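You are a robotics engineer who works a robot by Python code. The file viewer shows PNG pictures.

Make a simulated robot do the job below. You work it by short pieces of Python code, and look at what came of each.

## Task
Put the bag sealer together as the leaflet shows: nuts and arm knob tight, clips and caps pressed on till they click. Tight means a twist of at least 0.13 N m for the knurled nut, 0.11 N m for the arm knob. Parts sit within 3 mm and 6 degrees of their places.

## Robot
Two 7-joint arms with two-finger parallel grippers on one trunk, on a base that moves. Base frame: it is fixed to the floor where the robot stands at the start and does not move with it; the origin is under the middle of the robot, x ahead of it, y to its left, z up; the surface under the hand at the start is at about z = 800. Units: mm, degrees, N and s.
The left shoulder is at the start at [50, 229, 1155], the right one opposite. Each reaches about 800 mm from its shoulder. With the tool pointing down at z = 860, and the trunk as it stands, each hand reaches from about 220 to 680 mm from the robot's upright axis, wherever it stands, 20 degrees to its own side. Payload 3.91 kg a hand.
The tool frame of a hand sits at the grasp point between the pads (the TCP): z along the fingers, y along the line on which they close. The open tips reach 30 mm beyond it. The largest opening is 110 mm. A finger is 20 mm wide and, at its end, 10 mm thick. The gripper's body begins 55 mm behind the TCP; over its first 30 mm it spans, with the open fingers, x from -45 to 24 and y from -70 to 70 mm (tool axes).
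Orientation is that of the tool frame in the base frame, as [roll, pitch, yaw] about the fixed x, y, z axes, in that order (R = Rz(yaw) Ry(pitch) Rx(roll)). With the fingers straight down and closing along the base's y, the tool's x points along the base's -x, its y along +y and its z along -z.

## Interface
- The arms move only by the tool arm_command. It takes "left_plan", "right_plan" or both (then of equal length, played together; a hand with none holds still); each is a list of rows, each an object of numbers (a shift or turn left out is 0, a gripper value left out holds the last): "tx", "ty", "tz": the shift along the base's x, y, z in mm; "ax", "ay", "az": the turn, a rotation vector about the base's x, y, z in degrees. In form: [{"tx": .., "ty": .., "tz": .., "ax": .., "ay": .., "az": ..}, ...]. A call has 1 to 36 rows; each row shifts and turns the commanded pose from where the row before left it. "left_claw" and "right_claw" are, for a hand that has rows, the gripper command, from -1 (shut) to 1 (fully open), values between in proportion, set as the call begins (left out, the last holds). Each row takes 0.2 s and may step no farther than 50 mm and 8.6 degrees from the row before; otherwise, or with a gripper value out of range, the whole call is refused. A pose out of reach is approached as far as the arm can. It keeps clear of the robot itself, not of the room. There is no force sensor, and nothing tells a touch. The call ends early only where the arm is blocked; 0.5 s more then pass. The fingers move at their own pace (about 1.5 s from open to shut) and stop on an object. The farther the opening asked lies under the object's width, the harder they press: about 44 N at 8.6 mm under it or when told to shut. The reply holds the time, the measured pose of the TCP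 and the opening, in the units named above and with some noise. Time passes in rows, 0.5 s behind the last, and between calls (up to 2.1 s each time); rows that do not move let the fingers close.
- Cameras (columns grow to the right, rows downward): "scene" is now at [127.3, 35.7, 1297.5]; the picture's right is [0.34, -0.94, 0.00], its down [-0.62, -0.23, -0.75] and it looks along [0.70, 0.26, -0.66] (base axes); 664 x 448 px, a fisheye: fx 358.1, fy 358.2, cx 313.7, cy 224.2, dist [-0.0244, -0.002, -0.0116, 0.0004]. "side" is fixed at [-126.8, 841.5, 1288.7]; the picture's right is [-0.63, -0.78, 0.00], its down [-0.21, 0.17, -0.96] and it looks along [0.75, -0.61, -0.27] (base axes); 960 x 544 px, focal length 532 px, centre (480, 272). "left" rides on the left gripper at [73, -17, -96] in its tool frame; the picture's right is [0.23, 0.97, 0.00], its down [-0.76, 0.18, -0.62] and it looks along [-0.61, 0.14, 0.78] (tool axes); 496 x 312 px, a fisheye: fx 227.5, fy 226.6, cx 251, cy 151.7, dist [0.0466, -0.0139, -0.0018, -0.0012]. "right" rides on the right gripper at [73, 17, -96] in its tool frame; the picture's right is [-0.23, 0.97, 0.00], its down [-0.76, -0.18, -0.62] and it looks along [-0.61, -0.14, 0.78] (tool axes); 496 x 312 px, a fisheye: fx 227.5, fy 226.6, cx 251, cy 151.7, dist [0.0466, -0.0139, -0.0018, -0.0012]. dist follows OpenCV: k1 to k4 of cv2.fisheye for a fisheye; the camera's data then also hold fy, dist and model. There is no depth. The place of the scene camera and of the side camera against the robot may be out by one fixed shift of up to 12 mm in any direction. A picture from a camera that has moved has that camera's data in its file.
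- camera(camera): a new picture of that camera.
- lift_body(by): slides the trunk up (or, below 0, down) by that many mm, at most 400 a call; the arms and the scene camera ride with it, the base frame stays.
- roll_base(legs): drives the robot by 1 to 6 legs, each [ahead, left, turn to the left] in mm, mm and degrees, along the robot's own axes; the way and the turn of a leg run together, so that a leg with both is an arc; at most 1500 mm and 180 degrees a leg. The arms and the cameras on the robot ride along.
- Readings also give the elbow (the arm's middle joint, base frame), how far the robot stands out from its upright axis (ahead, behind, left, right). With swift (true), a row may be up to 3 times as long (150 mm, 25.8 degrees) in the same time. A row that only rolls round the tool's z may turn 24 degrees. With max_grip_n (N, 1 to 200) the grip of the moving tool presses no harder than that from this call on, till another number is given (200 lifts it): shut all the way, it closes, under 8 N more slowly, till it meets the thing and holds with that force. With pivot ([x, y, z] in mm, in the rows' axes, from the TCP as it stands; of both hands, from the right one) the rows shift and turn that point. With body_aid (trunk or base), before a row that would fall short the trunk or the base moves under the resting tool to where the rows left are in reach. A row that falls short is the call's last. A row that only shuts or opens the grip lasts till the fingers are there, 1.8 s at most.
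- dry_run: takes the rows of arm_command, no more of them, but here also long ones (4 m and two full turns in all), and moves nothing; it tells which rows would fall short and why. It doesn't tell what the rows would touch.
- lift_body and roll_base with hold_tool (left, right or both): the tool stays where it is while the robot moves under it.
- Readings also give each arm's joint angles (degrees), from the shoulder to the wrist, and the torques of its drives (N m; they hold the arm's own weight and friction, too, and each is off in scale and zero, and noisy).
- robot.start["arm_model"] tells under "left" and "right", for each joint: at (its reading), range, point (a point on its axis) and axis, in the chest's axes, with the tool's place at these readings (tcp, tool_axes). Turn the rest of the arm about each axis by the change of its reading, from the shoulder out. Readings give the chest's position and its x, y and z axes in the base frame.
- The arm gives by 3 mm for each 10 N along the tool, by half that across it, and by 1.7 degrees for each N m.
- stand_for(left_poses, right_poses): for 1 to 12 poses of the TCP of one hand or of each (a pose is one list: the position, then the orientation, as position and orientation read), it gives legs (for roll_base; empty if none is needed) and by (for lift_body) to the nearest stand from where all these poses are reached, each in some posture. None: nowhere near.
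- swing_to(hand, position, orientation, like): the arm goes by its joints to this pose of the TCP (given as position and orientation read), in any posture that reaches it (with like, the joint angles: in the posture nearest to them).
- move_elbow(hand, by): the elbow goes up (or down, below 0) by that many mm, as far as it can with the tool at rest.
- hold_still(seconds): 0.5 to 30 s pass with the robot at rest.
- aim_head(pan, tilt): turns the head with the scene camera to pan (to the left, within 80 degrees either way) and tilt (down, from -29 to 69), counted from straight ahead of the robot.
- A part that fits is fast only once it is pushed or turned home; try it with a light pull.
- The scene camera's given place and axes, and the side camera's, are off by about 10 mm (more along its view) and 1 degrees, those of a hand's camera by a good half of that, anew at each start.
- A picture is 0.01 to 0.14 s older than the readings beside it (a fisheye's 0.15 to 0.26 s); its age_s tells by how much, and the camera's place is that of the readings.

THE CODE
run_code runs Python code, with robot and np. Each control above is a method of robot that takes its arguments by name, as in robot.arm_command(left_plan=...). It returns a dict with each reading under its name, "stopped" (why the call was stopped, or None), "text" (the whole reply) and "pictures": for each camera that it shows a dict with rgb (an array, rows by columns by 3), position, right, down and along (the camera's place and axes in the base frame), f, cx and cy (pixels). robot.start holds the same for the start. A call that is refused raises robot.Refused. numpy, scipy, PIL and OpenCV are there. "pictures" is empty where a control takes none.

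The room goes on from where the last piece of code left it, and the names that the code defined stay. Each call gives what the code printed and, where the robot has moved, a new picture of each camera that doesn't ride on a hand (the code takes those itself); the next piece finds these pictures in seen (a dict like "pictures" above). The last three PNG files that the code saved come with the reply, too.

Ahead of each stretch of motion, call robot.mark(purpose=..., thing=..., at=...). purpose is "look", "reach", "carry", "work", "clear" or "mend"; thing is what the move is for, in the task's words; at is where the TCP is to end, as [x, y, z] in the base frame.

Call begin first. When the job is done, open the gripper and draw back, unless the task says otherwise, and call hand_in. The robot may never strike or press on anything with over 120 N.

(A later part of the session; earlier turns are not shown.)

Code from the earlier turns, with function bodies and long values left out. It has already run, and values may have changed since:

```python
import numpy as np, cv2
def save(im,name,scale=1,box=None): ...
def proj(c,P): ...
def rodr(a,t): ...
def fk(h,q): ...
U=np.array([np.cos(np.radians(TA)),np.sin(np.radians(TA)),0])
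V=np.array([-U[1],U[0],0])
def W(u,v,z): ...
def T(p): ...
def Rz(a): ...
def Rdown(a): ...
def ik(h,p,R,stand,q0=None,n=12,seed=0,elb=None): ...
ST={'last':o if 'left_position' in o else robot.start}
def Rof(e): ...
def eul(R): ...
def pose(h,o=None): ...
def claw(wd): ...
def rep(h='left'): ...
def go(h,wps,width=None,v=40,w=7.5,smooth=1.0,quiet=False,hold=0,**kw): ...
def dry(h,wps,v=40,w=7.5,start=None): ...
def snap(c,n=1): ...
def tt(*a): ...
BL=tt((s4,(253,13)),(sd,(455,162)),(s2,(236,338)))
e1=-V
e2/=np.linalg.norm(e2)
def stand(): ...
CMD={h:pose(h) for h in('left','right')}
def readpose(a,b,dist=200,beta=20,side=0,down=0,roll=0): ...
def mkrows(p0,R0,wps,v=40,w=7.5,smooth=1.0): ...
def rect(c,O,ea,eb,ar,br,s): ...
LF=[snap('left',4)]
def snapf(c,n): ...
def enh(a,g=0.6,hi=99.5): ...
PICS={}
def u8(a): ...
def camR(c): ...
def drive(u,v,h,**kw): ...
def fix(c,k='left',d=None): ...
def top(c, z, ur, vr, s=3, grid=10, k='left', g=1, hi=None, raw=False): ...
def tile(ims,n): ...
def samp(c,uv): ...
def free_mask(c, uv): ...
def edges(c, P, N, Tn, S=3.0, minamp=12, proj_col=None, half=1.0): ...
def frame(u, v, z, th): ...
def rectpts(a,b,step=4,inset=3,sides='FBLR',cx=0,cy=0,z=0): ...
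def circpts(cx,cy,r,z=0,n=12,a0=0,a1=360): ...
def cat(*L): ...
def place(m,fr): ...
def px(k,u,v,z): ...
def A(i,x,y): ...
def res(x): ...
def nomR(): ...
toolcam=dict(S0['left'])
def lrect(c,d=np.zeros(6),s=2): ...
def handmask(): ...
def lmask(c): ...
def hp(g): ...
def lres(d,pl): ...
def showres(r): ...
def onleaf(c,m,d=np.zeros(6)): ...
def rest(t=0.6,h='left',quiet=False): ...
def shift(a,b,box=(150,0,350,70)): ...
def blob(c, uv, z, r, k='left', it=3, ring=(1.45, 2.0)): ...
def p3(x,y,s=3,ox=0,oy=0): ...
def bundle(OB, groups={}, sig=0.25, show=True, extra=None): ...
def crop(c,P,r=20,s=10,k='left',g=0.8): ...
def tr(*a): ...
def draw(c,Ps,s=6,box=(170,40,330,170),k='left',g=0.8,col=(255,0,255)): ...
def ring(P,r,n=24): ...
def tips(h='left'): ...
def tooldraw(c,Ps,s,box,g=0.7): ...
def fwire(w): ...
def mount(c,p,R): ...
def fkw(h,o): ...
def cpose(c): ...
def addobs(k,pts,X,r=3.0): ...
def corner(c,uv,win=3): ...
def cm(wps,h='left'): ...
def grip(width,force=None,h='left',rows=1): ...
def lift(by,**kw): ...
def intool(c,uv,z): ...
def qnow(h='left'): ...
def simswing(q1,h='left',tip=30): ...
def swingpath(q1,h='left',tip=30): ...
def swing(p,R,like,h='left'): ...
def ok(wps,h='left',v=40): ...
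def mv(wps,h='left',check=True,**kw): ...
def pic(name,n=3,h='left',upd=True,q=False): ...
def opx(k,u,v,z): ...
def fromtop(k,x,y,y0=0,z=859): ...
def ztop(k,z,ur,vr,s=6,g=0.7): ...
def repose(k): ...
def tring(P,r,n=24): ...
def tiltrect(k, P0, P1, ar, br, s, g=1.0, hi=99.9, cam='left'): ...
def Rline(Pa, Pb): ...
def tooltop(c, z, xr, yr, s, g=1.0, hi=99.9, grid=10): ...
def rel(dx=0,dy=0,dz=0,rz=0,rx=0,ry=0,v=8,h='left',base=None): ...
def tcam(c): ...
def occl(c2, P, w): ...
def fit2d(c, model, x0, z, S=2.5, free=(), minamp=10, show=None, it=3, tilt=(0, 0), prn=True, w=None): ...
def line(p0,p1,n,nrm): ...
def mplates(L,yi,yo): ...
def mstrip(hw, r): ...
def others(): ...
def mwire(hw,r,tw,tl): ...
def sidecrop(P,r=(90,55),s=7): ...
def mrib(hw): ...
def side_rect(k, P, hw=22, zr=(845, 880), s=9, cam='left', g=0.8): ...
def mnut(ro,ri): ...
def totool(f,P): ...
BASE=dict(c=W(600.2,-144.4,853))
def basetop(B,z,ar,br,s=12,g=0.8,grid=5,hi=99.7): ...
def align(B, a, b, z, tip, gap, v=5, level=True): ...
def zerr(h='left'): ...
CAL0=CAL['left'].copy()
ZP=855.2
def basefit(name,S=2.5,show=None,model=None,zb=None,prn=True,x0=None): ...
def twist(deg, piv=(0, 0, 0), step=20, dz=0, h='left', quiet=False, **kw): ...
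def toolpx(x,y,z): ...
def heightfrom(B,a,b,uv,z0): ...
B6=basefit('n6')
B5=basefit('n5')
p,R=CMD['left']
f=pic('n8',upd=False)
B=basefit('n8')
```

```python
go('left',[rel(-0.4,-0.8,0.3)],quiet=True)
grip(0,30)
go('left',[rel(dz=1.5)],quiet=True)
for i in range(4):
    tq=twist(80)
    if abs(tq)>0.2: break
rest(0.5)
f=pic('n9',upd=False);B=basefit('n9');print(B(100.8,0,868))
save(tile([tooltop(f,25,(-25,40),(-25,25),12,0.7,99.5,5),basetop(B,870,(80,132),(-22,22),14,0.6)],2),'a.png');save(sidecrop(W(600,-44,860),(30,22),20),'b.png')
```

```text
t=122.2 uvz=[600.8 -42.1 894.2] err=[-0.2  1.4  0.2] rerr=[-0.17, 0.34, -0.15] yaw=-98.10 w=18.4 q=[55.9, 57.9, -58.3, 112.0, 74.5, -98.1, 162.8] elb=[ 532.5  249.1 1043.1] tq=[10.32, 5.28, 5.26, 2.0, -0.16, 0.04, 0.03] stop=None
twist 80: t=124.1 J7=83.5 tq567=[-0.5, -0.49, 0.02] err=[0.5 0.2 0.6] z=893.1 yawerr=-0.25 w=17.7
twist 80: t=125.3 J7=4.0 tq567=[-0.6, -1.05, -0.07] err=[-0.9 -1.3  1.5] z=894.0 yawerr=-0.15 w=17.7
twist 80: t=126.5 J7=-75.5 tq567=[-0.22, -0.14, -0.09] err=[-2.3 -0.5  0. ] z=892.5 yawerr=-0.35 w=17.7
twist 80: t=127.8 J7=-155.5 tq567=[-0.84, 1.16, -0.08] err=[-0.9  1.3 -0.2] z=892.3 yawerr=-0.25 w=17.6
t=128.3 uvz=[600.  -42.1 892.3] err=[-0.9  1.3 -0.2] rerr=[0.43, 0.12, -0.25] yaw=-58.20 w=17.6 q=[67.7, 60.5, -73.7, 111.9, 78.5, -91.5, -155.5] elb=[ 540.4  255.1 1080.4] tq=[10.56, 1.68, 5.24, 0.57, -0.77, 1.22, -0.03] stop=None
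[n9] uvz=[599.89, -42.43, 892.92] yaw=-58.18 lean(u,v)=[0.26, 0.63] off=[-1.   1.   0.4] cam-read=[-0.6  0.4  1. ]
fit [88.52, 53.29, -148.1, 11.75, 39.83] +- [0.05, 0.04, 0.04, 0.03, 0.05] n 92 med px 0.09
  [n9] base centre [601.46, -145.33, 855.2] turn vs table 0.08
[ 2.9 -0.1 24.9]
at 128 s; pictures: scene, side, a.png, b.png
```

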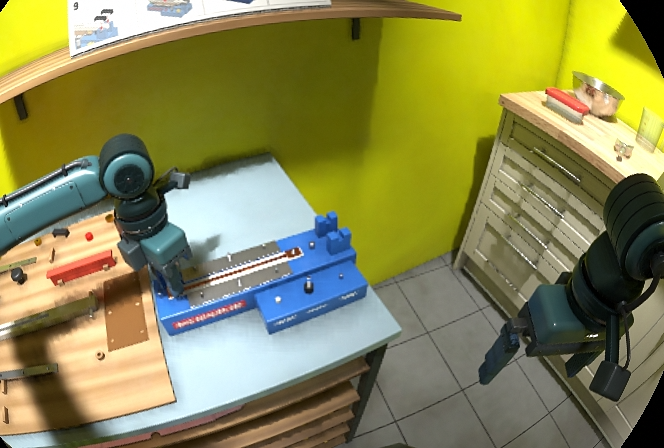

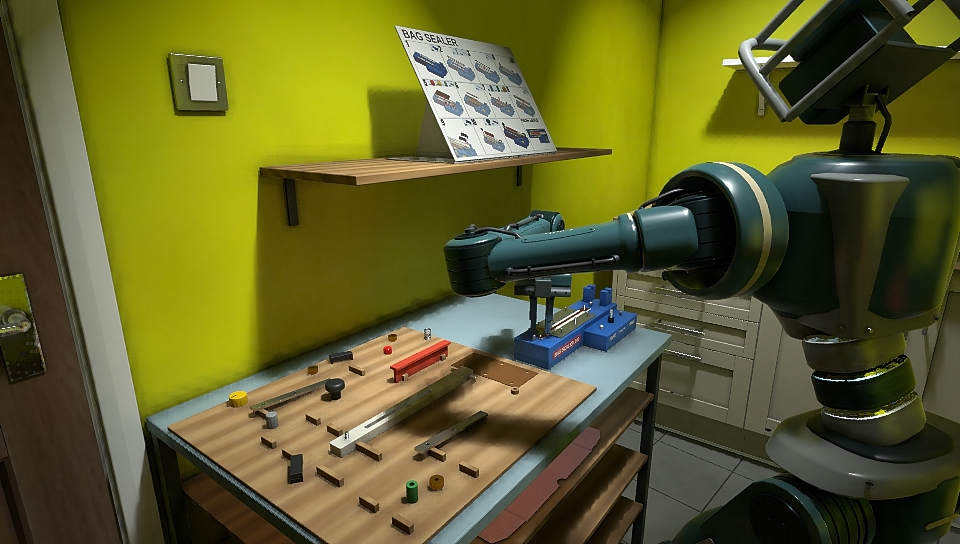

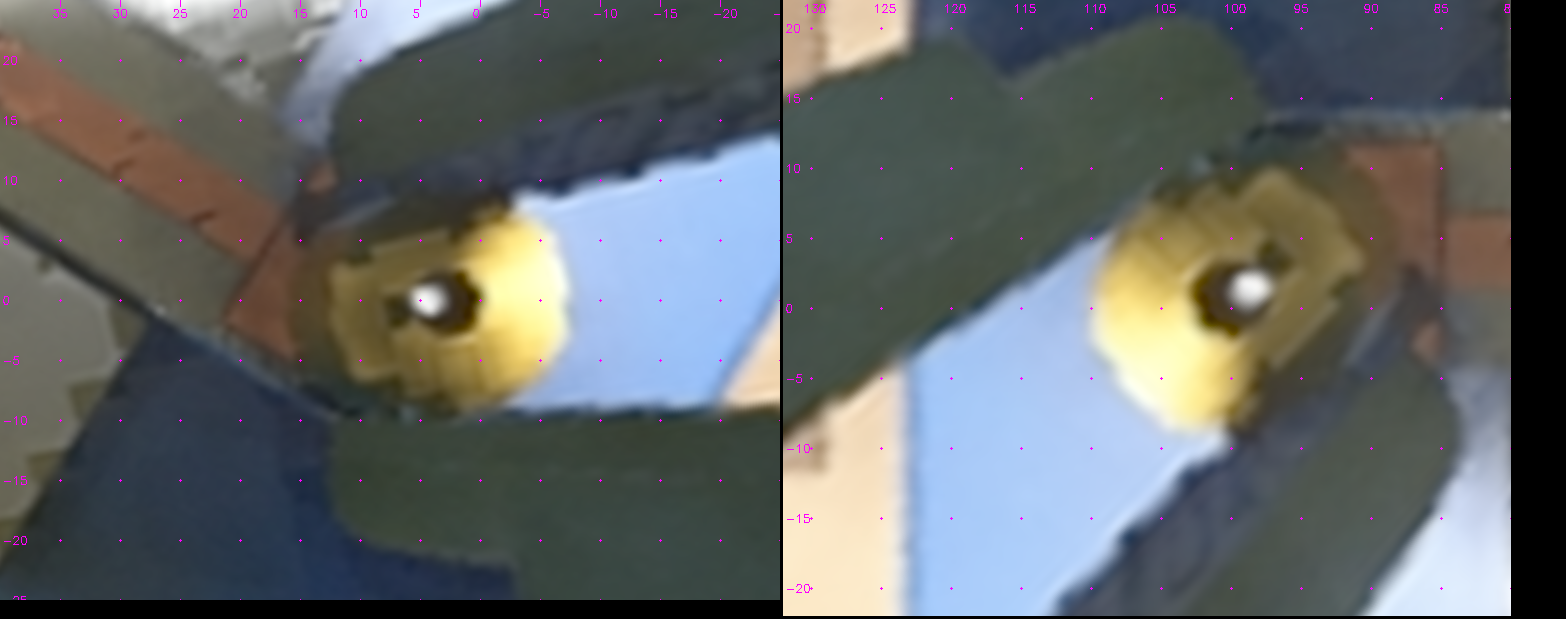

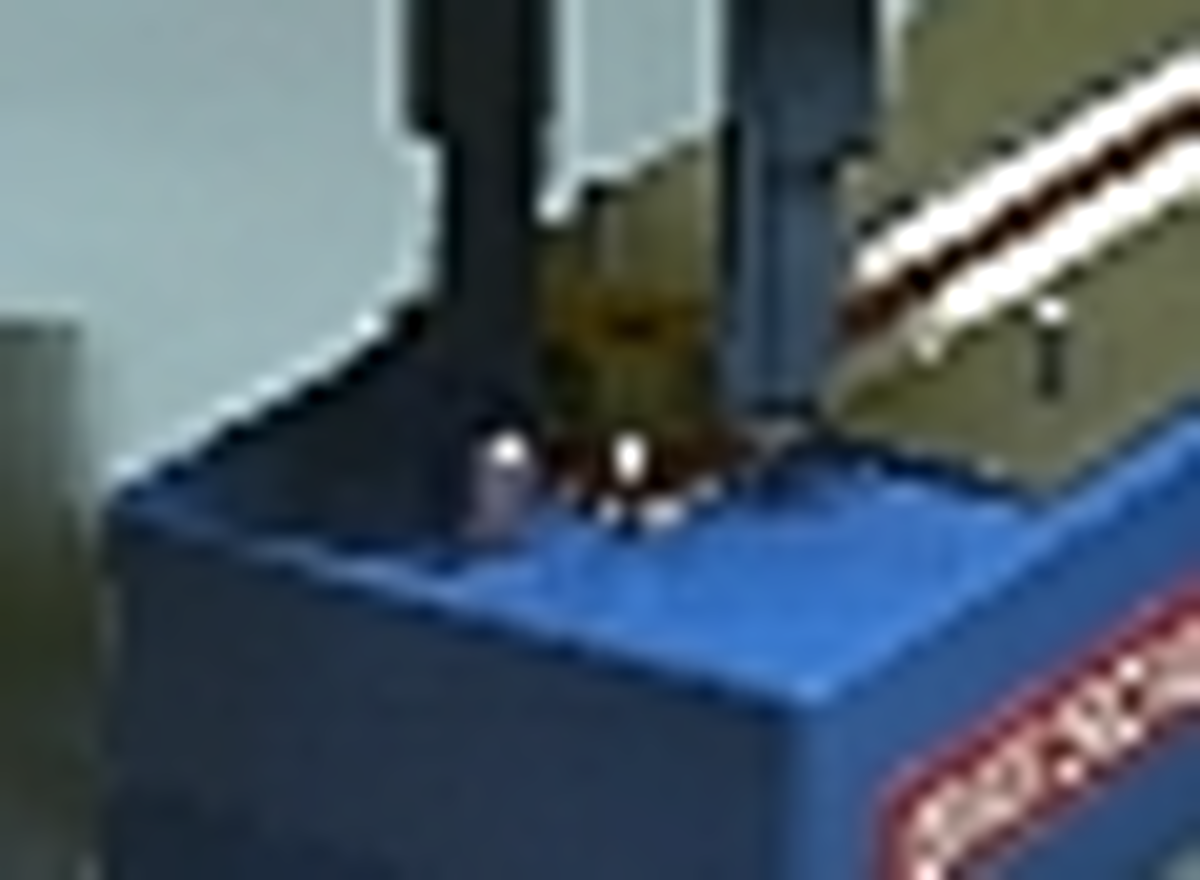

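```python
def updbase(B):
    p,R=cpose(B.f);BASE['c']=p+R@B(0,0,ZP);BASE['c'][2]=ZP
    vx=R@(B(1,0,ZP)-B(0,0,ZP));BASE['th']=float(np.degrees(np.arctan2(vx@U,vx@V)))
updbase(B)
def rewind(name,a,b,ztcp,q7=158,wopen=25,lift_=2.5):
    go('left',[rel(dz=-lift_)],width=wopen,hold=1,quiet=True)
    twist(-(q7-qnow()[6]),step=23.5,quiet=True)
    go('left',[],hold=1,quiet=True)
    f=pic(name,upd=False,q=True);B=basefit(name,prn=False);updbase(B);t=B(a,b,866);zt=cpose(f)[0][2];print('  nut in tool',t.round(2).tolist(),'tcp z',round(zt,1))
    go('left',[rel(t[0],t[1],zt-ztcp)],quiet=True)
    return B
def stroke(n=4,deg=78,force=20,lim=0.19,step=16,dz=0.25):
    grip_=go('left',[],width=0,hold=1,max_grip_n=force,quiet=True)
    for i in range(n):
        tq=twist(deg,step=step,dz=dz)
        if tq<-lim: return True
    return False
B=rewind('n10',100.8,0,893.5)
ims=[basetop(B,868,(85,125),(-15,15),16,0.6)]
done=stroke()
if not done:
    B=rewind('n11',100.8,0,893.0);ims.append(basetop(B,868,(85,125),(-15,15),16,0.6))
    done=stroke()
print(done)
save(tile(ims,2),'a.png');save(sidecrop(W(600,-44,860),(30,22),20),'b.png')
```

```text
[n10] base centre [600.3, -144.59, 855.2] turn vs table 0.14
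  nut in tool [0.89, 0.65, 29.74] tcp z 895.7
twist 78: t=135.6 J7=78.8 tq567=[-0.25, 0.58, -0.09] err=[-0.8  1.6 -0.6] z=891.9 yawerr=-0.25 w=18.0
twist 78: t=137.0 J7=1.7 tq567=[1.82, 1.47, -0.09] err=[2.  2.4 2.1] z=894.3 yawerr=0.45 w=18.0
twist 78: t=138.4 J7=-75.9 tq567=[0.79, -0.86, -0.08] err=[ 0.4  0.3 -0.5] z=891.5 yawerr=-0.05 w=18.0
twist 78: t=139.9 J7=-153.9 tq567=[2.3, 1.37, -0.11] err=[2.7 3.8 1.3] z=893.0 yawerr=0.35 w=18.0
  [n11] base centre [599.16, -146.31, 855.2] turn vs table 2.9
  nut in tool [-0.04, -2.61, 26.91] tcp z 892.9
twist 78: t=146.9 J7=78.8 tq567=[1.7, -0.47, -0.08] err=[ 1.3  0.5 -1.2] z=892.9 yawerr=0.25 w=17.8
twist 78: t=148.3 J7=1.4 tq567=[1.47, 0.5, -0.08] err=[ 0.7  1.3 -1.2] z=892.7 yawerr=0.35 w=17.8
twist 78: t=149.9 J7=-76.3 tq567=[0.69, -0.18, -0.12] err=[ 1.3 -0.  -0.3] z=893.3 yawerr=0.35 w=18.3
twist 78: t=151.5 J7=-154.2 tq567=[0.75, 1.56, -0.05] err=[ 0.3  1.6 -1.1] z=892.3 yawerr=0.35 w=17.8
False
at 151 s; pictures: scene, side, a.png, b.png
```

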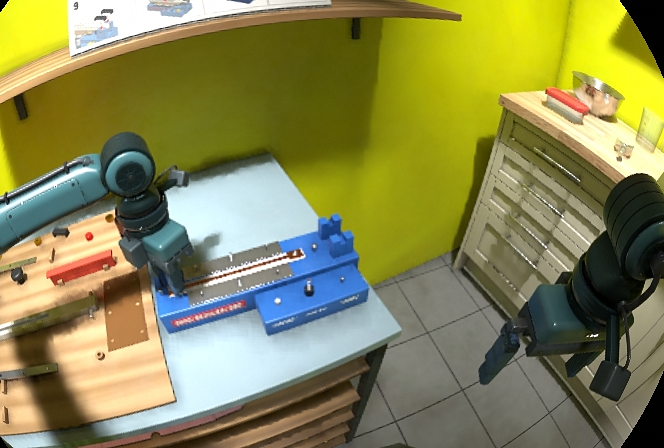

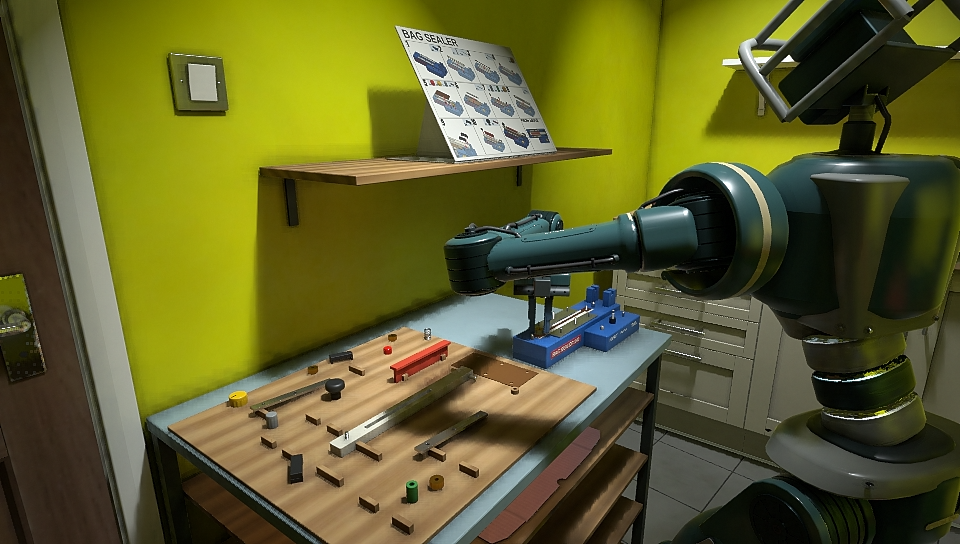

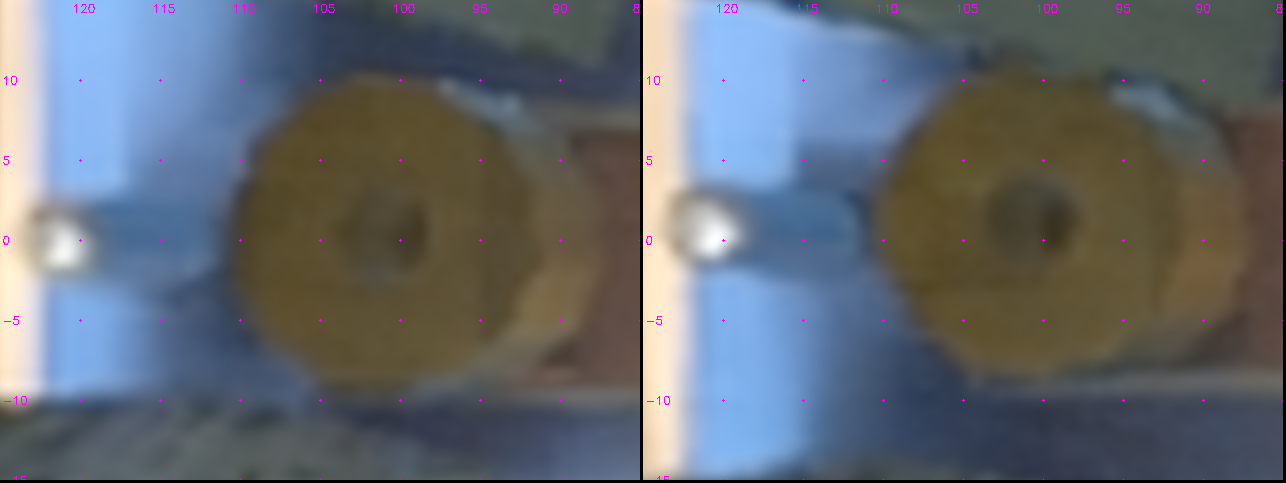

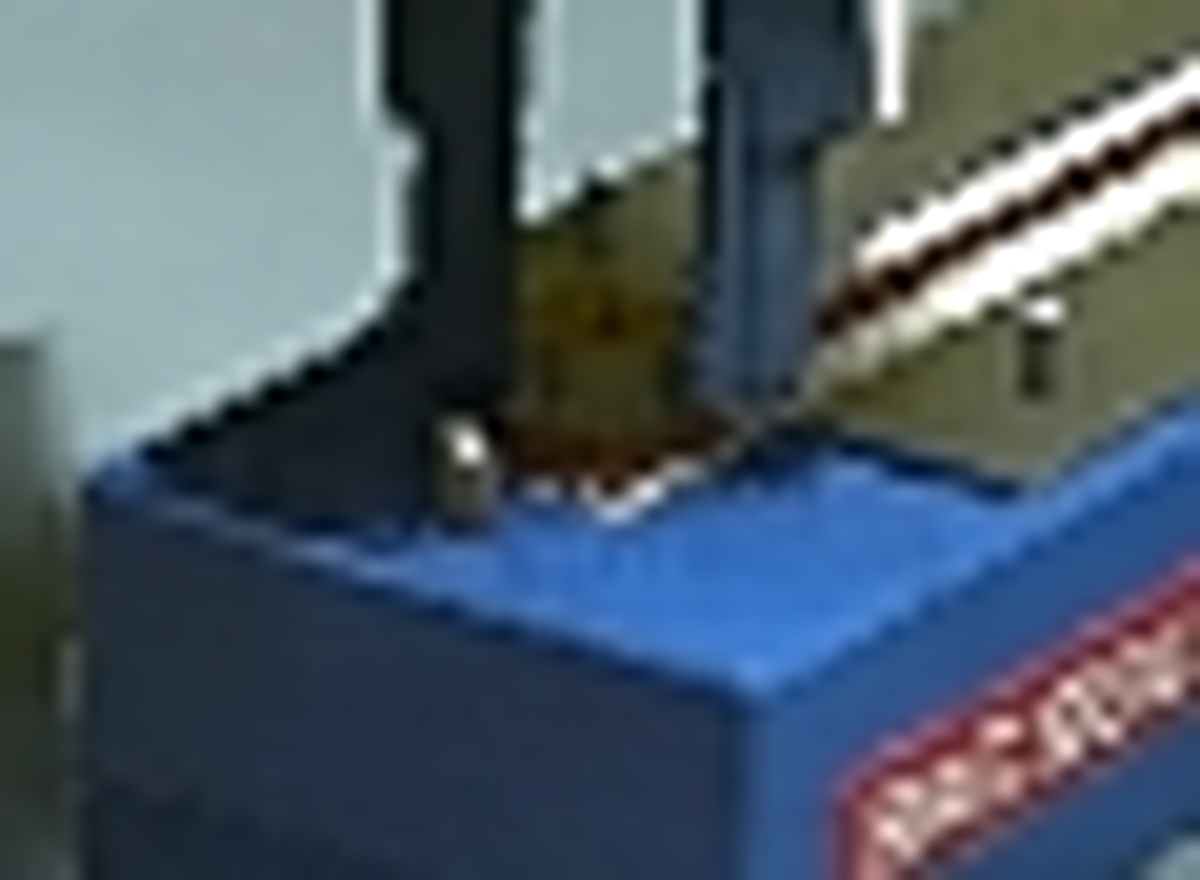

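```python
robot.mark(purpose="work",thing="knurled nut, light pull",at=W(600,-44,896).tolist())
rest(0.5);a=pic('n12',upd=False)
go('left',[rel(dz=-3.5,v=2)],hold=2)
b=pic('n13',upd=False)
Ba=basefit('n12',S=4);Bb=basefit('n13',S=4)
print(Ba(100.8,0,868),Bb(100.8,0,868))
save(tile([tooltop(a,25,(-25,40),(-25,25),12,0.7,99.5,5),tooltop(b,25,(-25,40),(-25,25),12,0.7,99.5,5)],2),'a.png');save(sidecrop(W(600,-44,860),(30,22),20),'b.png')
```

```text
t=152.0 uvz=[602.9 -43.2 892.3] err=[ 0.3  1.6 -1.1] rerr=[0.02, -0.14, 0.25] yaw=-56.60 w=17.8 q=[68.4, 60.4, -74.4, 111.3, 78.6, -90.9, -154.2] elb=[ 539.8  249.4 1082.4] tq=[8.3, -0.25, 3.98, 2.03, 0.86, 1.54, -0.03] stop=None
[n12] uvz=[603.26, -44.05, 892.55] yaw=-56.44 lean(u,v)=[0.42, 0.33] off=[ 0.7  0.7 -0.8] cam-read=[ 0.5 -0.6  0.3]
t=153.0 uvz=[603.  -43.2 892.3] err=[ 0.4  1.6 -4.6] rerr=[-0.04, -0.05, 0.05] yaw=-56.80 w=17.8 q=[68.4, 60.5, -74.3, 111.3, 78.7, -90.9, -154.4] elb=[ 541.6  251.1 1083.1] tq=[10.64, 1.23, 5.61, 2.12, 0.73, 0.52, -0.07] stop=None
[n13] uvz=[603.36, -44.0, 892.59] yaw=-56.53 lean(u,v)=[0.28, 0.27] off=[ 0.8  0.8 -4.3] cam-read=[ 0.4 -0.7  0.4]
fit [83.64, 59.82, -144.0, 10.85, 39.11] +- [0.06, 0.05, 0.05, 0.05, 0.07] n 94 med px 0.14
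  [n12] base centre [599.92, -146.61, 855.2] turn vs table 2.44
fit [83.65, 59.69, -144.02, 10.86, 39.03] +- [0.07, 0.06, 0.05, 0.05, 0.07] n 94 med px 0.16
  [n13] base centre [599.87, -146.52, 855.2] turn vs table 2.52
[ 2.1  0.5 24.5] [ 2.1  0.4 24.6]
at 153 s; pictures: scene, side, a.png, b.png
```

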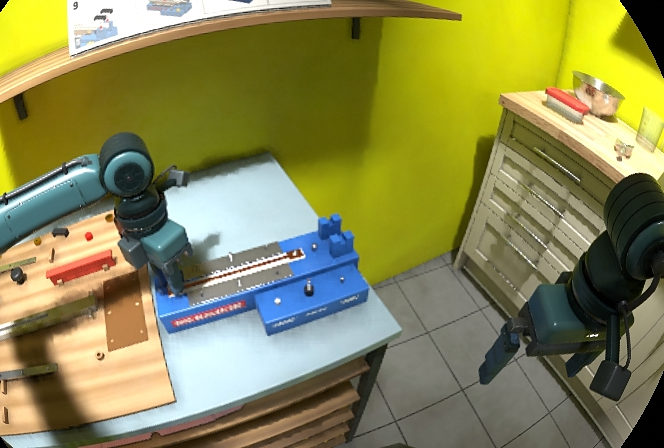

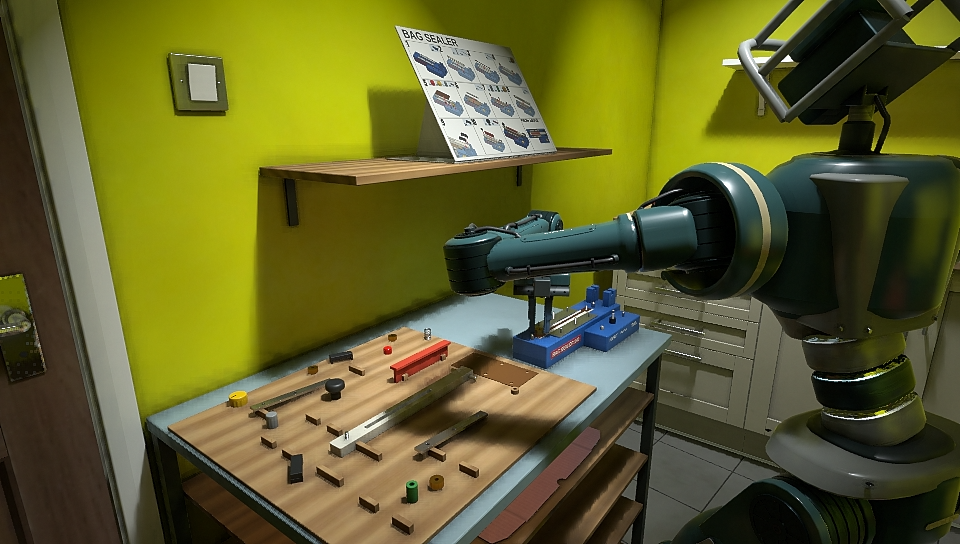

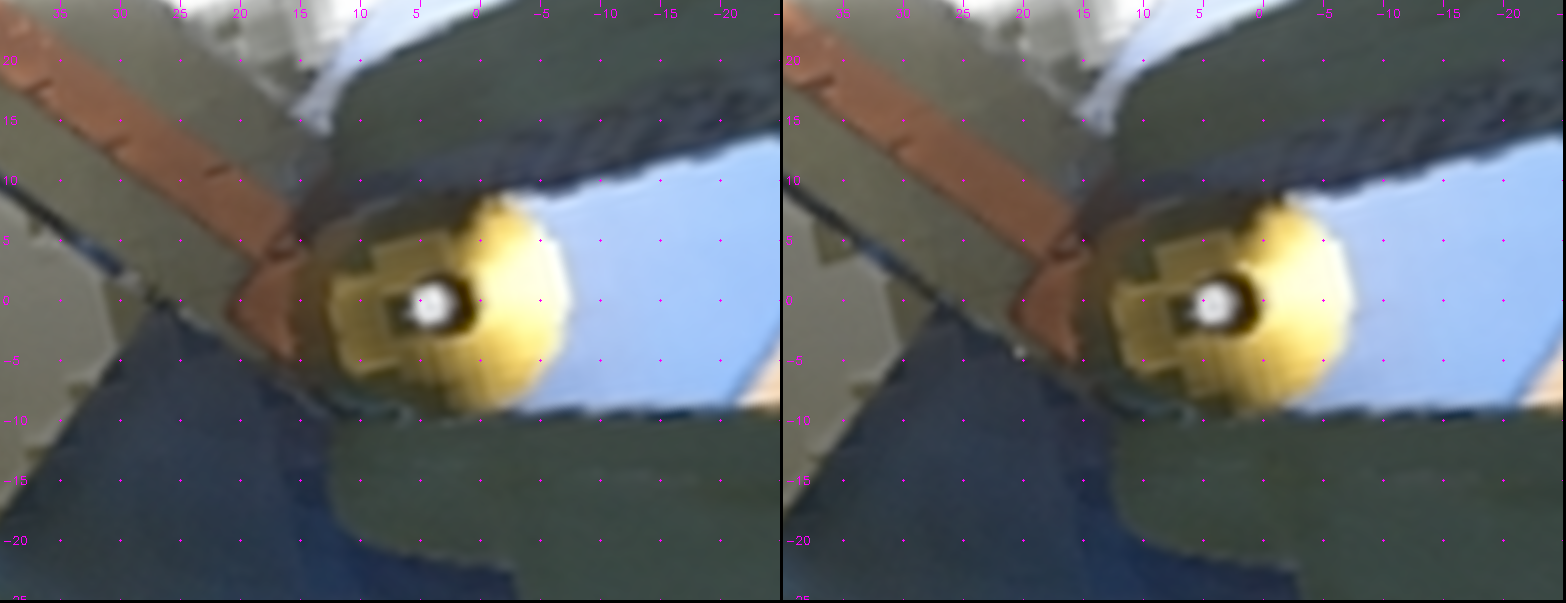

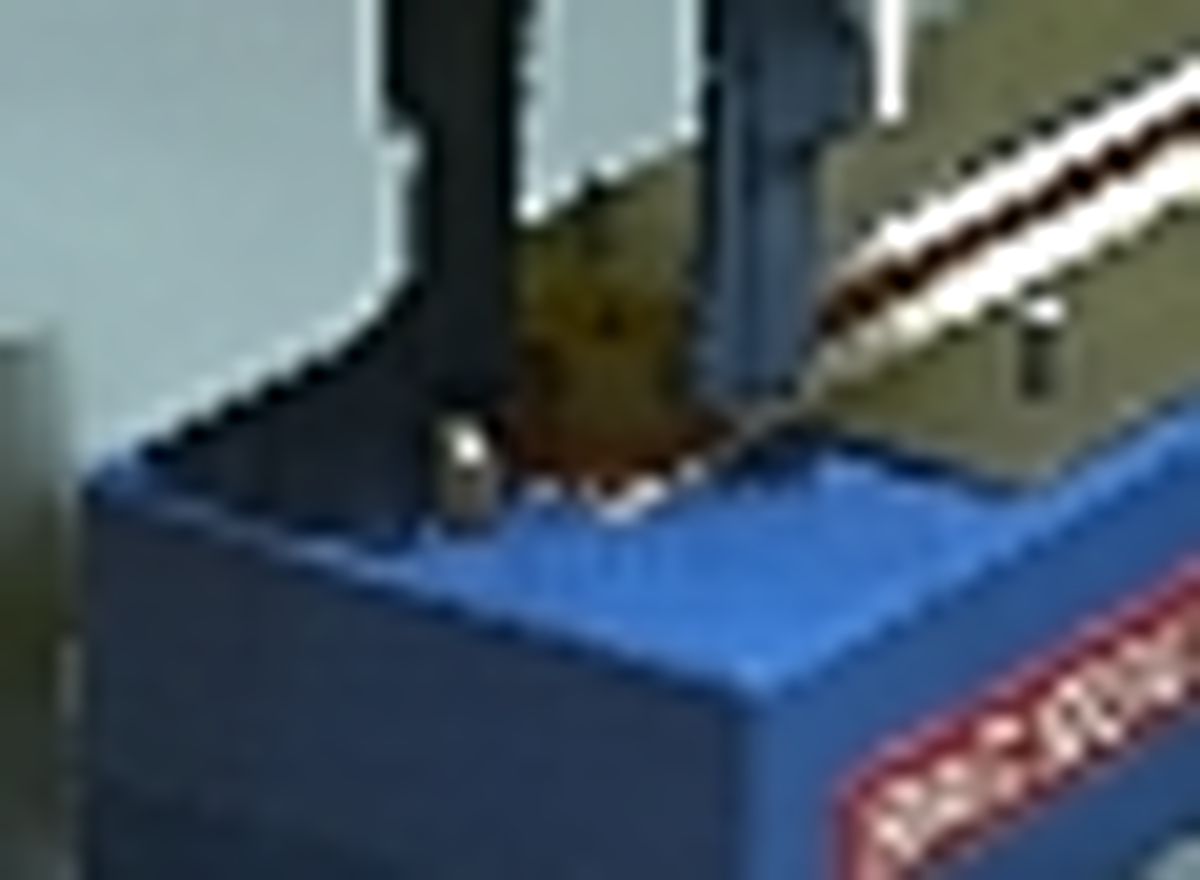

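```python
import inspect
names=[n for n,v in globals().items() if inspect.isfunction(v)]
f=pic('c1',upd=False)
save(enh(f['rgb'],0.8),'a.png',2)
save(others(),'b.png')
print(ST['last']['text'])
print([k for k in PICS])
```

```text
[c1] uvz=[603.36, -44.0, 892.59] yaw=-56.53 lean(u,v)=[0.28, 0.27] off=[ 0.8  0.8 -4.3] cam-read=[ 0.4 -0.7  0.4]
time: 153.0
left_position: [596.4, 98.8, 892.3]
left_orientation: [-179.6, -0.1, -43.3]
left_width: 17.8
left_joint angles: [68.4, 60.5, -74.3, 111.3, 78.7, -90.9, -154.4]
left_joint torques: [10.64, 1.23, 5.61, 2.12, 0.73, 0.52, -0.07]
left_elbow: [468.0, 370.6, 1083.1]
right_position: [315.8, -306.5, 967.3]
right_orientation: [180.0, 0.0, 160.6]
right_width: 110.2
right_joint angles: [95.8, 61.2, -92.0, 140.8, -85.9, 89.7, -100.5]
right_joint torques: [10.42, -0.58, 5.29, 0.33, -0.05, 0.2, -0.11]
right_elbow: [146.8, -557.5, 1156.0]
left joints allow a turn about the tool's z of: [10.0, -330.0]
trunk travel left (down, up): [-360.0, 143.0]
robot x, y, heading: [107.6, -20.1, -19.4]
stands out: [518.0, 295.0, 557.0, 549.0]
chest position: [108.1, -21.0, 1140.6]
chest axes: [[0.9429, -0.333, -0.0002], [0.333, 0.9429, -0.0003], [0.0003, 0.0002, 1.0]]
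head pan, tilt: [8.1, 42.1]
['L1', 'L0', 'b1', 'f1', 'f2', 'f3', 'f4', 'f5', 'f6', 'u1', 'u2', 'u3', 'u4', 's1', 's2', 's3', 's4', 's5', 's6', 's7', 's8', 's9', 'w1', 'w2', 'w3', 'w4', 'w5', 'w6', 'w7', 'w8', 'w9', 'w10', 'n1', 'n2', 'n3', 'n4', 'n5', 'n6', 'n7', 'n8', 'n9', 'n10', 'n11', 'n12', 'n13', 'c1']
at 153 s; pictures: a.png, b.png
```

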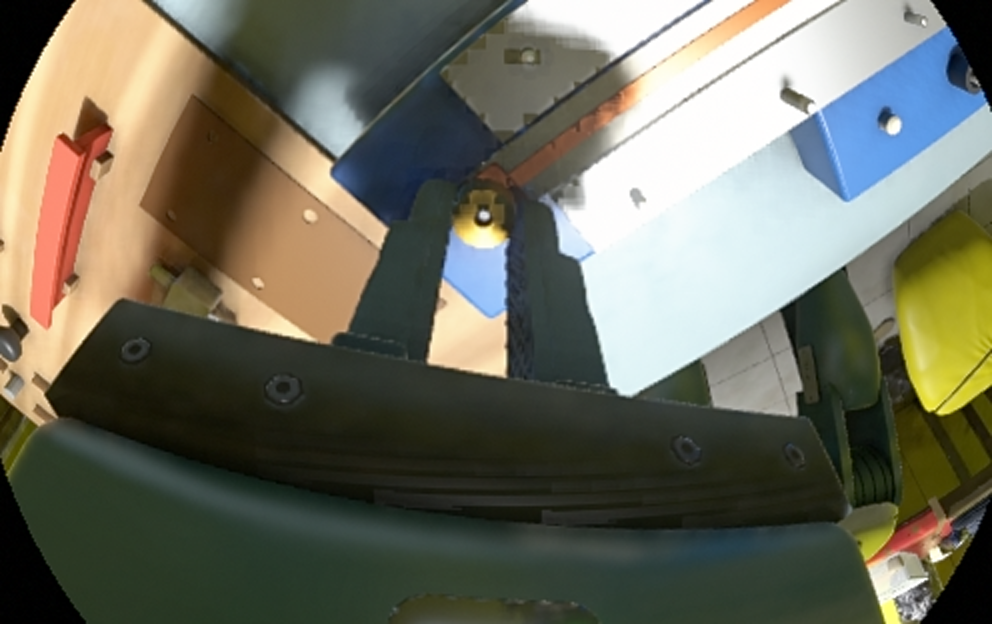

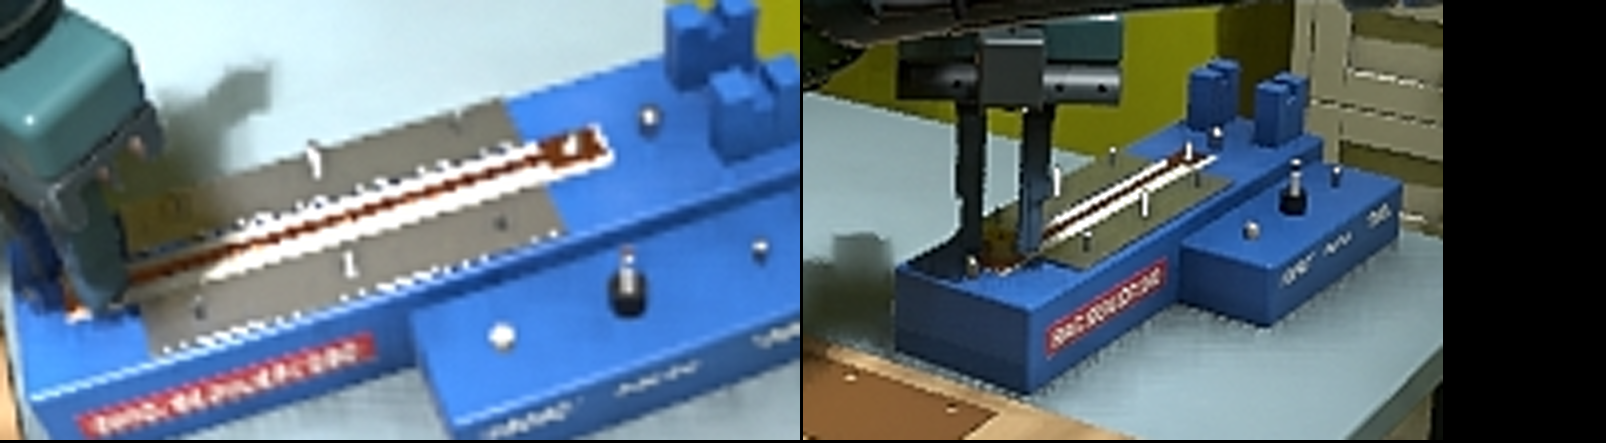

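```python
save(enh(PICS['c1']['rgb'][70:140,200:290],0.7),'a.png',10)
im=lrect(PICS['L1'],s=4);print(im.shape)
save(enh(im,1.0),'b.png')
```

```text
(1200, 1680)
code15:8: RuntimeWarning: invalid value encountered in divide
  a=np.clip(a.astype(float),0,None);a=a/np.percentile(a,hi);return (np.clip(a,0,1)**g*255).astype(np.uint8)
code15:8: RuntimeWarning: invalid value encountered in cast
  a=np.clip(a.astype(float),0,None);a=a/np.percentile(a,hi);return (np.clip(a,0,1)**g*255).astype(np.uint8)
at 153 s; pictures: a.png, b.png
```

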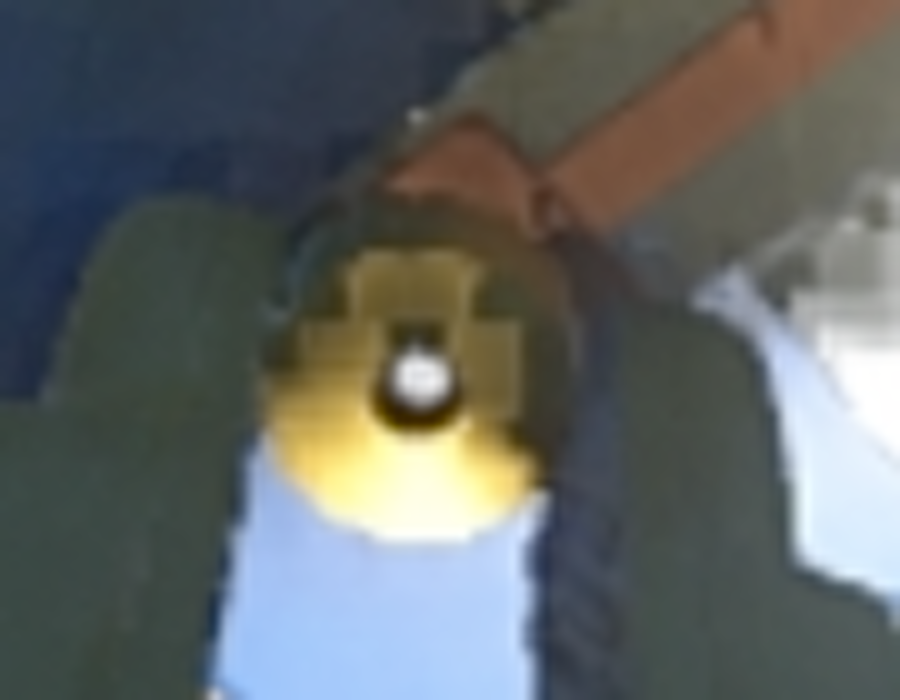

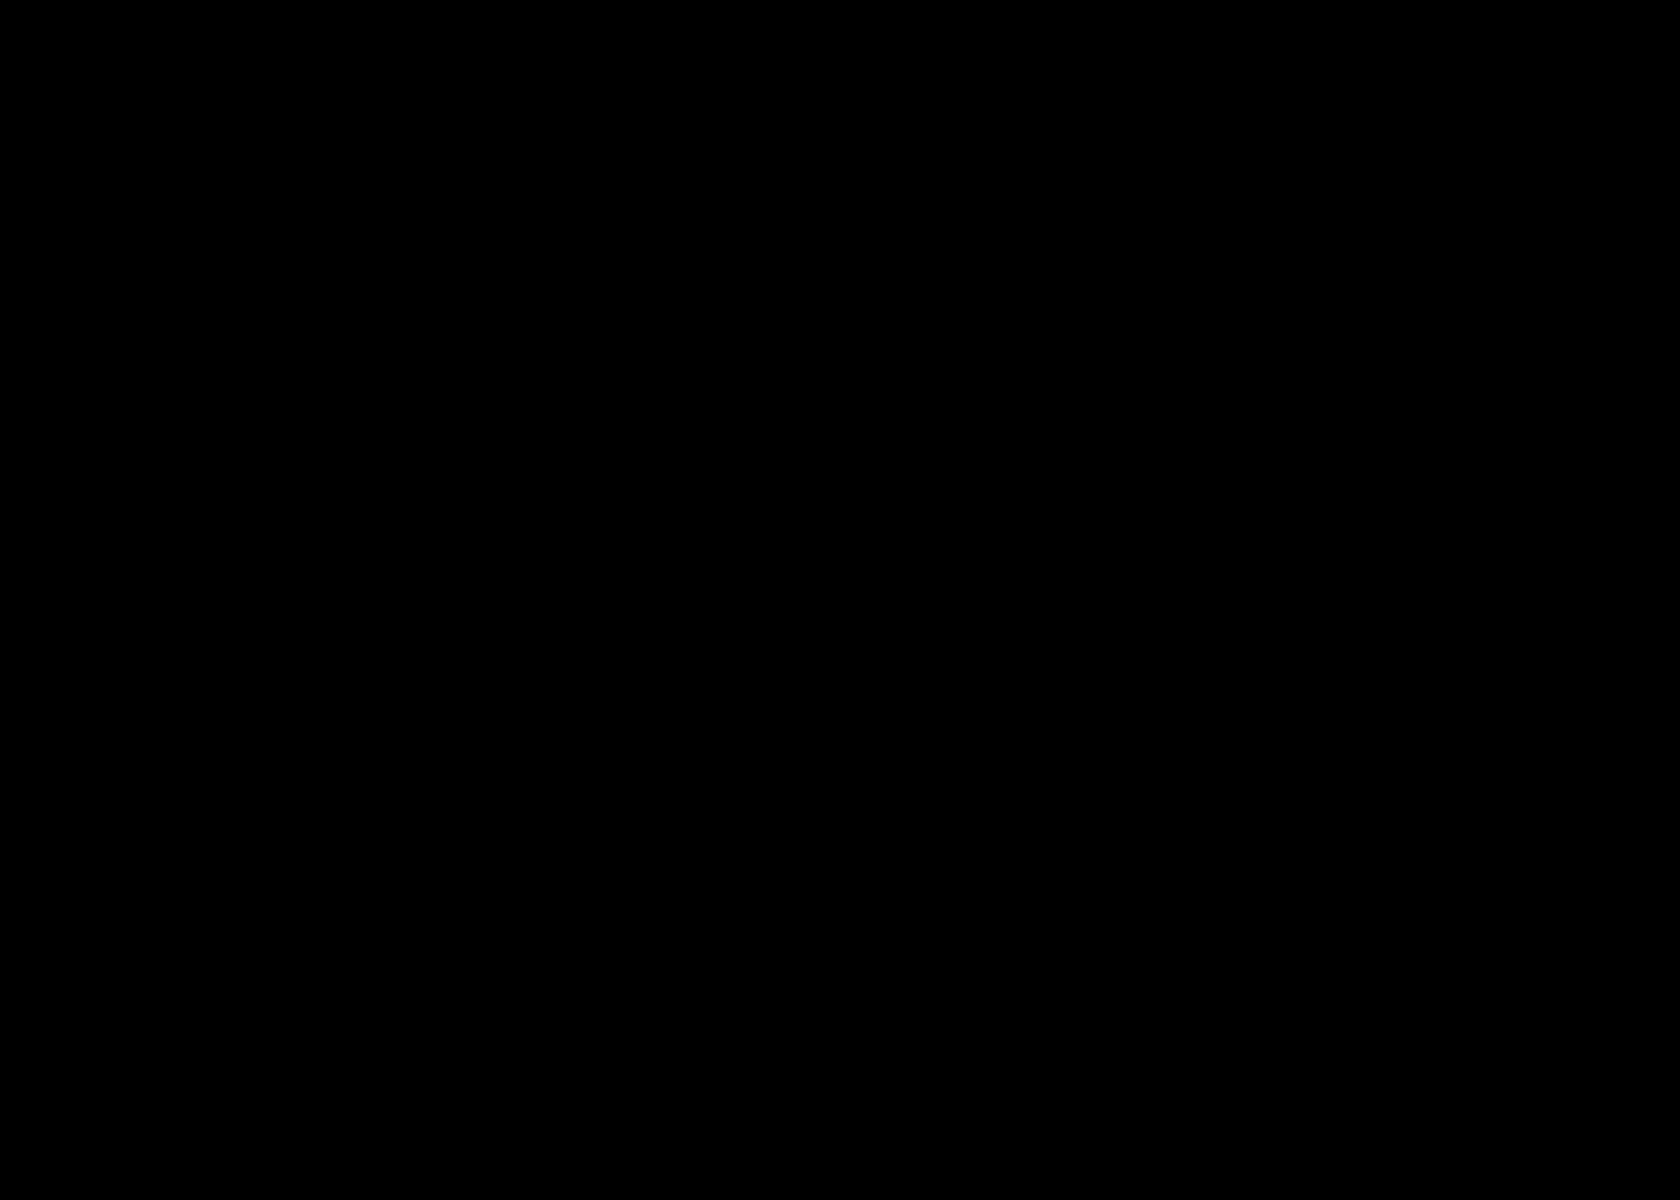

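```python
print(BL,e1,e2)
save(enh(PICS['L1']['rgb'],1.0),'a.png',3)
save(enh(PICS['L0']['rgb'],1.0),'b.png',3)
import os;print(os.getcwd(),os.listdir('.'))
```

```text
[ 738.5  202.5 1208.8] [ 0.2 -1.  -0. ] [0.5 0.1 0.9]
/workdir/runs/start0 ['now.json', '.link', '.new', 'a.png', '.mark', 'c.png', '.shown', 'printed.txt', 'pics', 'b.png']
at 153 s; pictures: a.png, b.png
```

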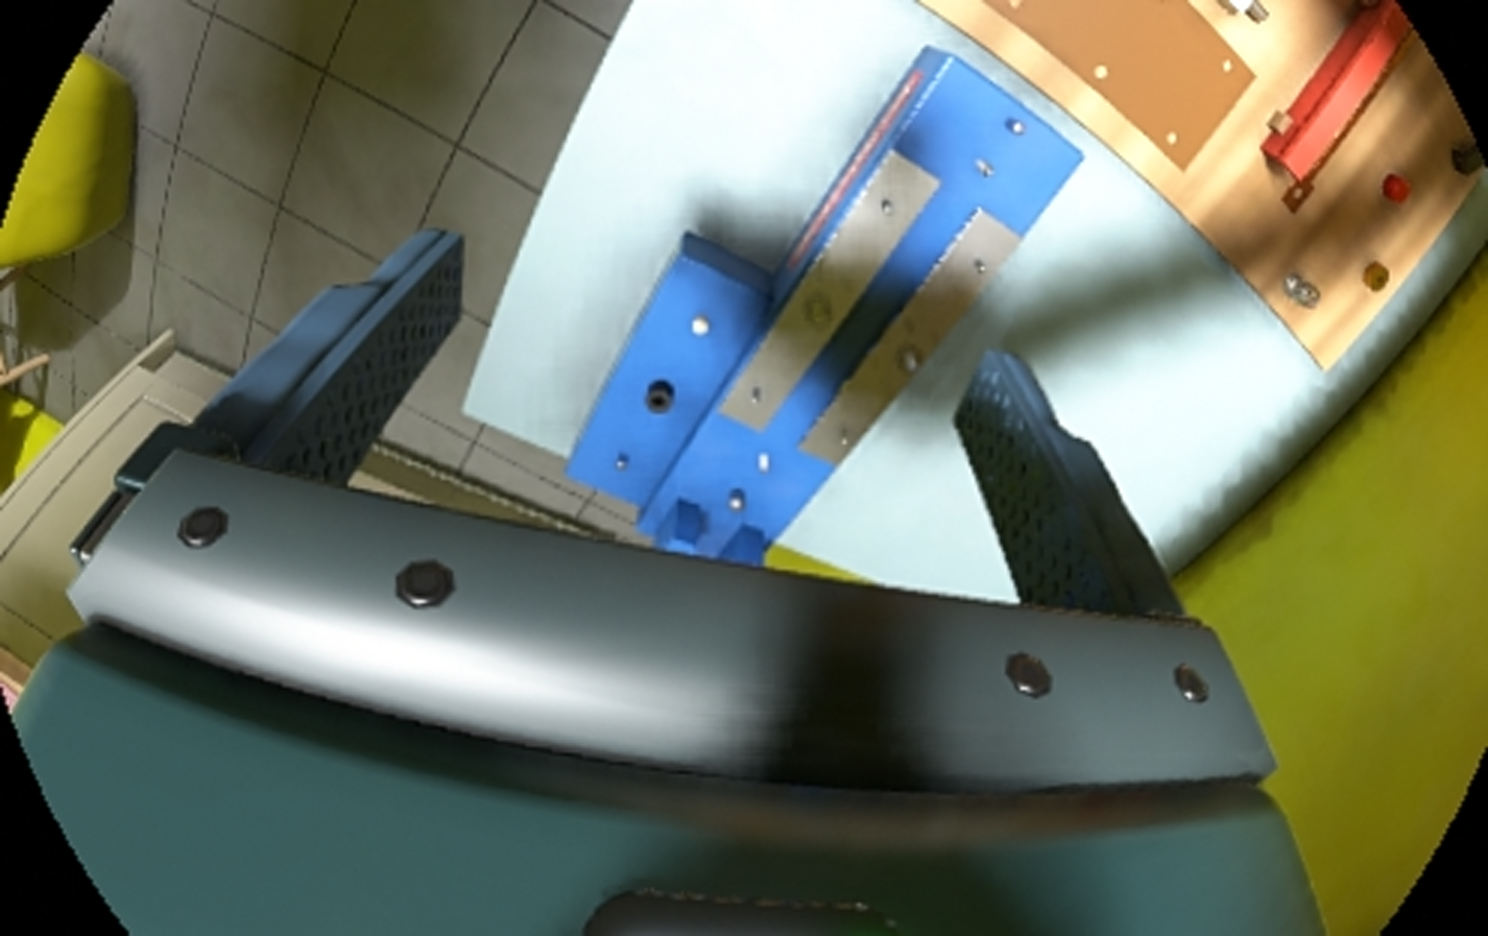

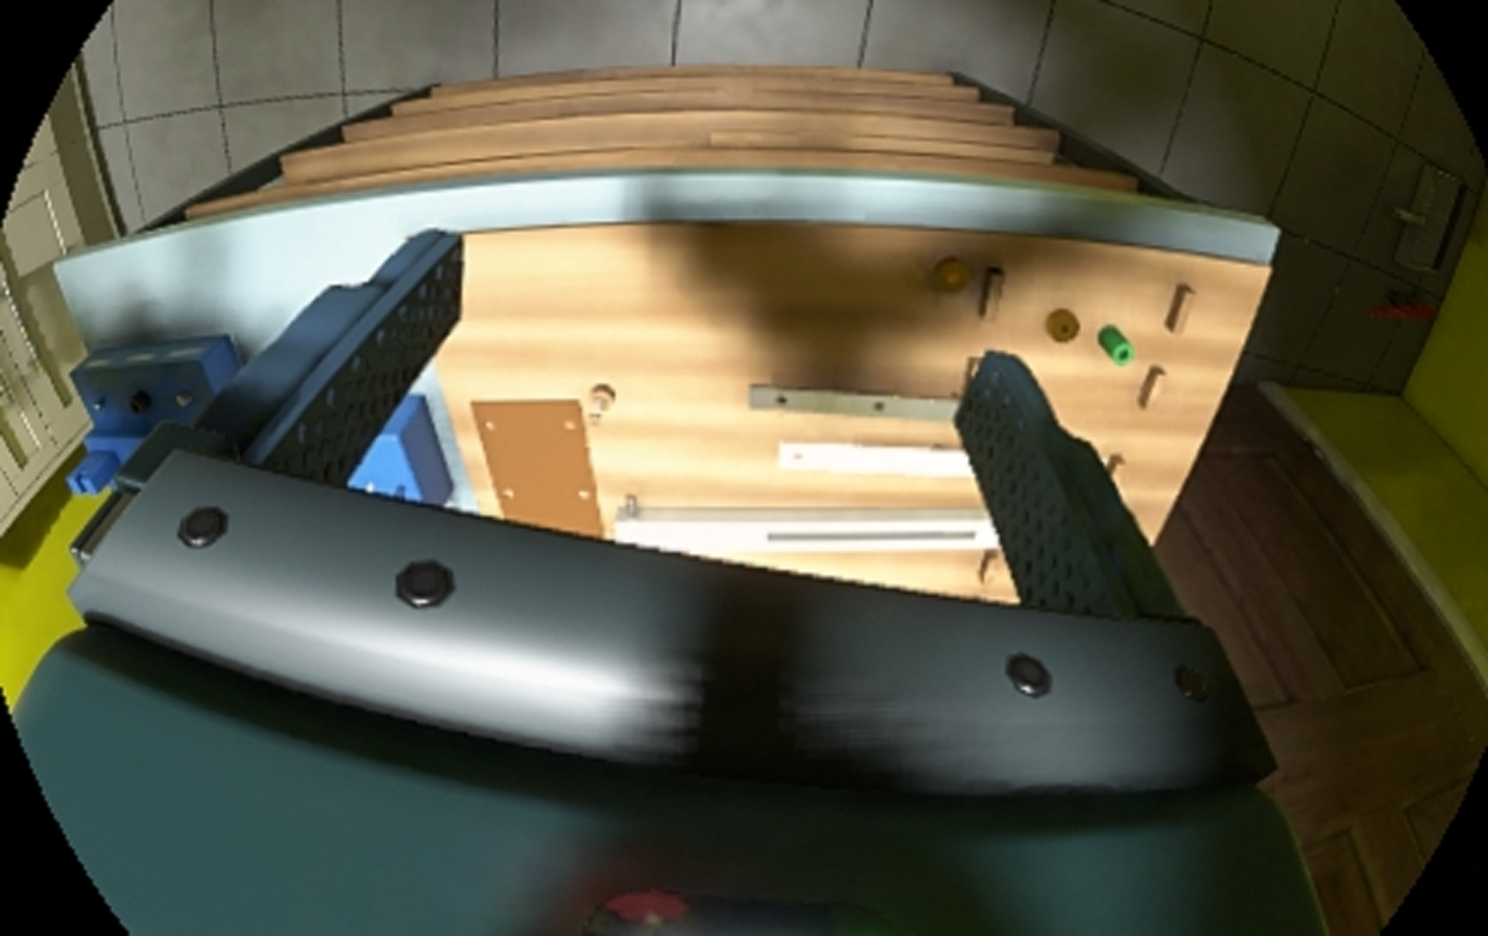

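```python
c_=[]
for n,v in list(globals().items()):
    if isinstance(v,dict) and 'rgb' in v and 'position' in v: c_.append((n,T(v['position']).round().tolist(),v['rgb'].shape))
    elif isinstance(v,(list,tuple)) and len(v) and isinstance(v[0],dict) and 'rgb' in v[0]: c_.append((n,'list',len(v),T(v[0]['position']).round().tolist()))
for x in c_: print(x)
```

```text
('sd', [73.0, 848.0, 1289.0], (544, 960, 3))
('sc', [132.0, 5.0, 1298.0], (448, 664, 3))
('a', [657.0, -96.0, 989.0], (312, 496, 3))
('b', [657.0, -96.0, 989.0], (312, 496, 3))
('s3', [94.0, -7.0, 1256.0], (448, 664, 3))
('s4', [132.0, -17.0, 1296.0], (448, 664, 3))
('L1', [466.0, -28.0, 1162.0], (312, 496, 3))
('s5', [181.0, 27.0, 1296.0], (448, 664, 3))
('ps', 'list', 6, [525.0, 136.0, 1094.0])
('LF', 'list', 5, [705.0, -32.0, 1462.0])
('f', [657.0, -96.0, 989.0], (312, 496, 3))
('toolcam', [67.0, -34.0, -96.0], (312, 496, 3))
('old', [525.0, 136.0, 1094.0], (312, 496, 3))
('f3', [485.0, 103.0, 971.0], (312, 496, 3))
('tc', [62.0, -26.0, -96.0], (312, 496, 3))
('sdn', [73.0, 848.0, 1289.0], (544, 960, 3))
('sc_', [218.0, -105.0, 1281.0], (448, 664, 3))
('sd_', [73.0, 848.0, 1289.0], (544, 960, 3))
('rc_', [182.0, -317.0, 1061.0], (312, 496, 3))
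at 153 s; pictures: none, as the robot has not moved
```

```python
ims=[lrect(c,s=3) for c in LF]
for i,c in enumerate(LF): print(i,T(c['position']))
save(tile([np.dstack([x]*3) for x in ims[:2]],1),'a.png')
save(tile([np.dstack([x]*3) for x in ims[2:4]],1),'b.png')
save(np.dstack([ims[4]]*3),'c.png')
```

```text
0 [ 705.4  -31.7 1462. ]
1 [ 701.7 -187.1 1447.5]
2 [ 663.2 -233.4 1350.8]
3 [ 659.8 -100.9 1353.9]
4 [ 666.9   37.2 1374.3]
at 153 s; pictures: a.png, b.png, c.png
```

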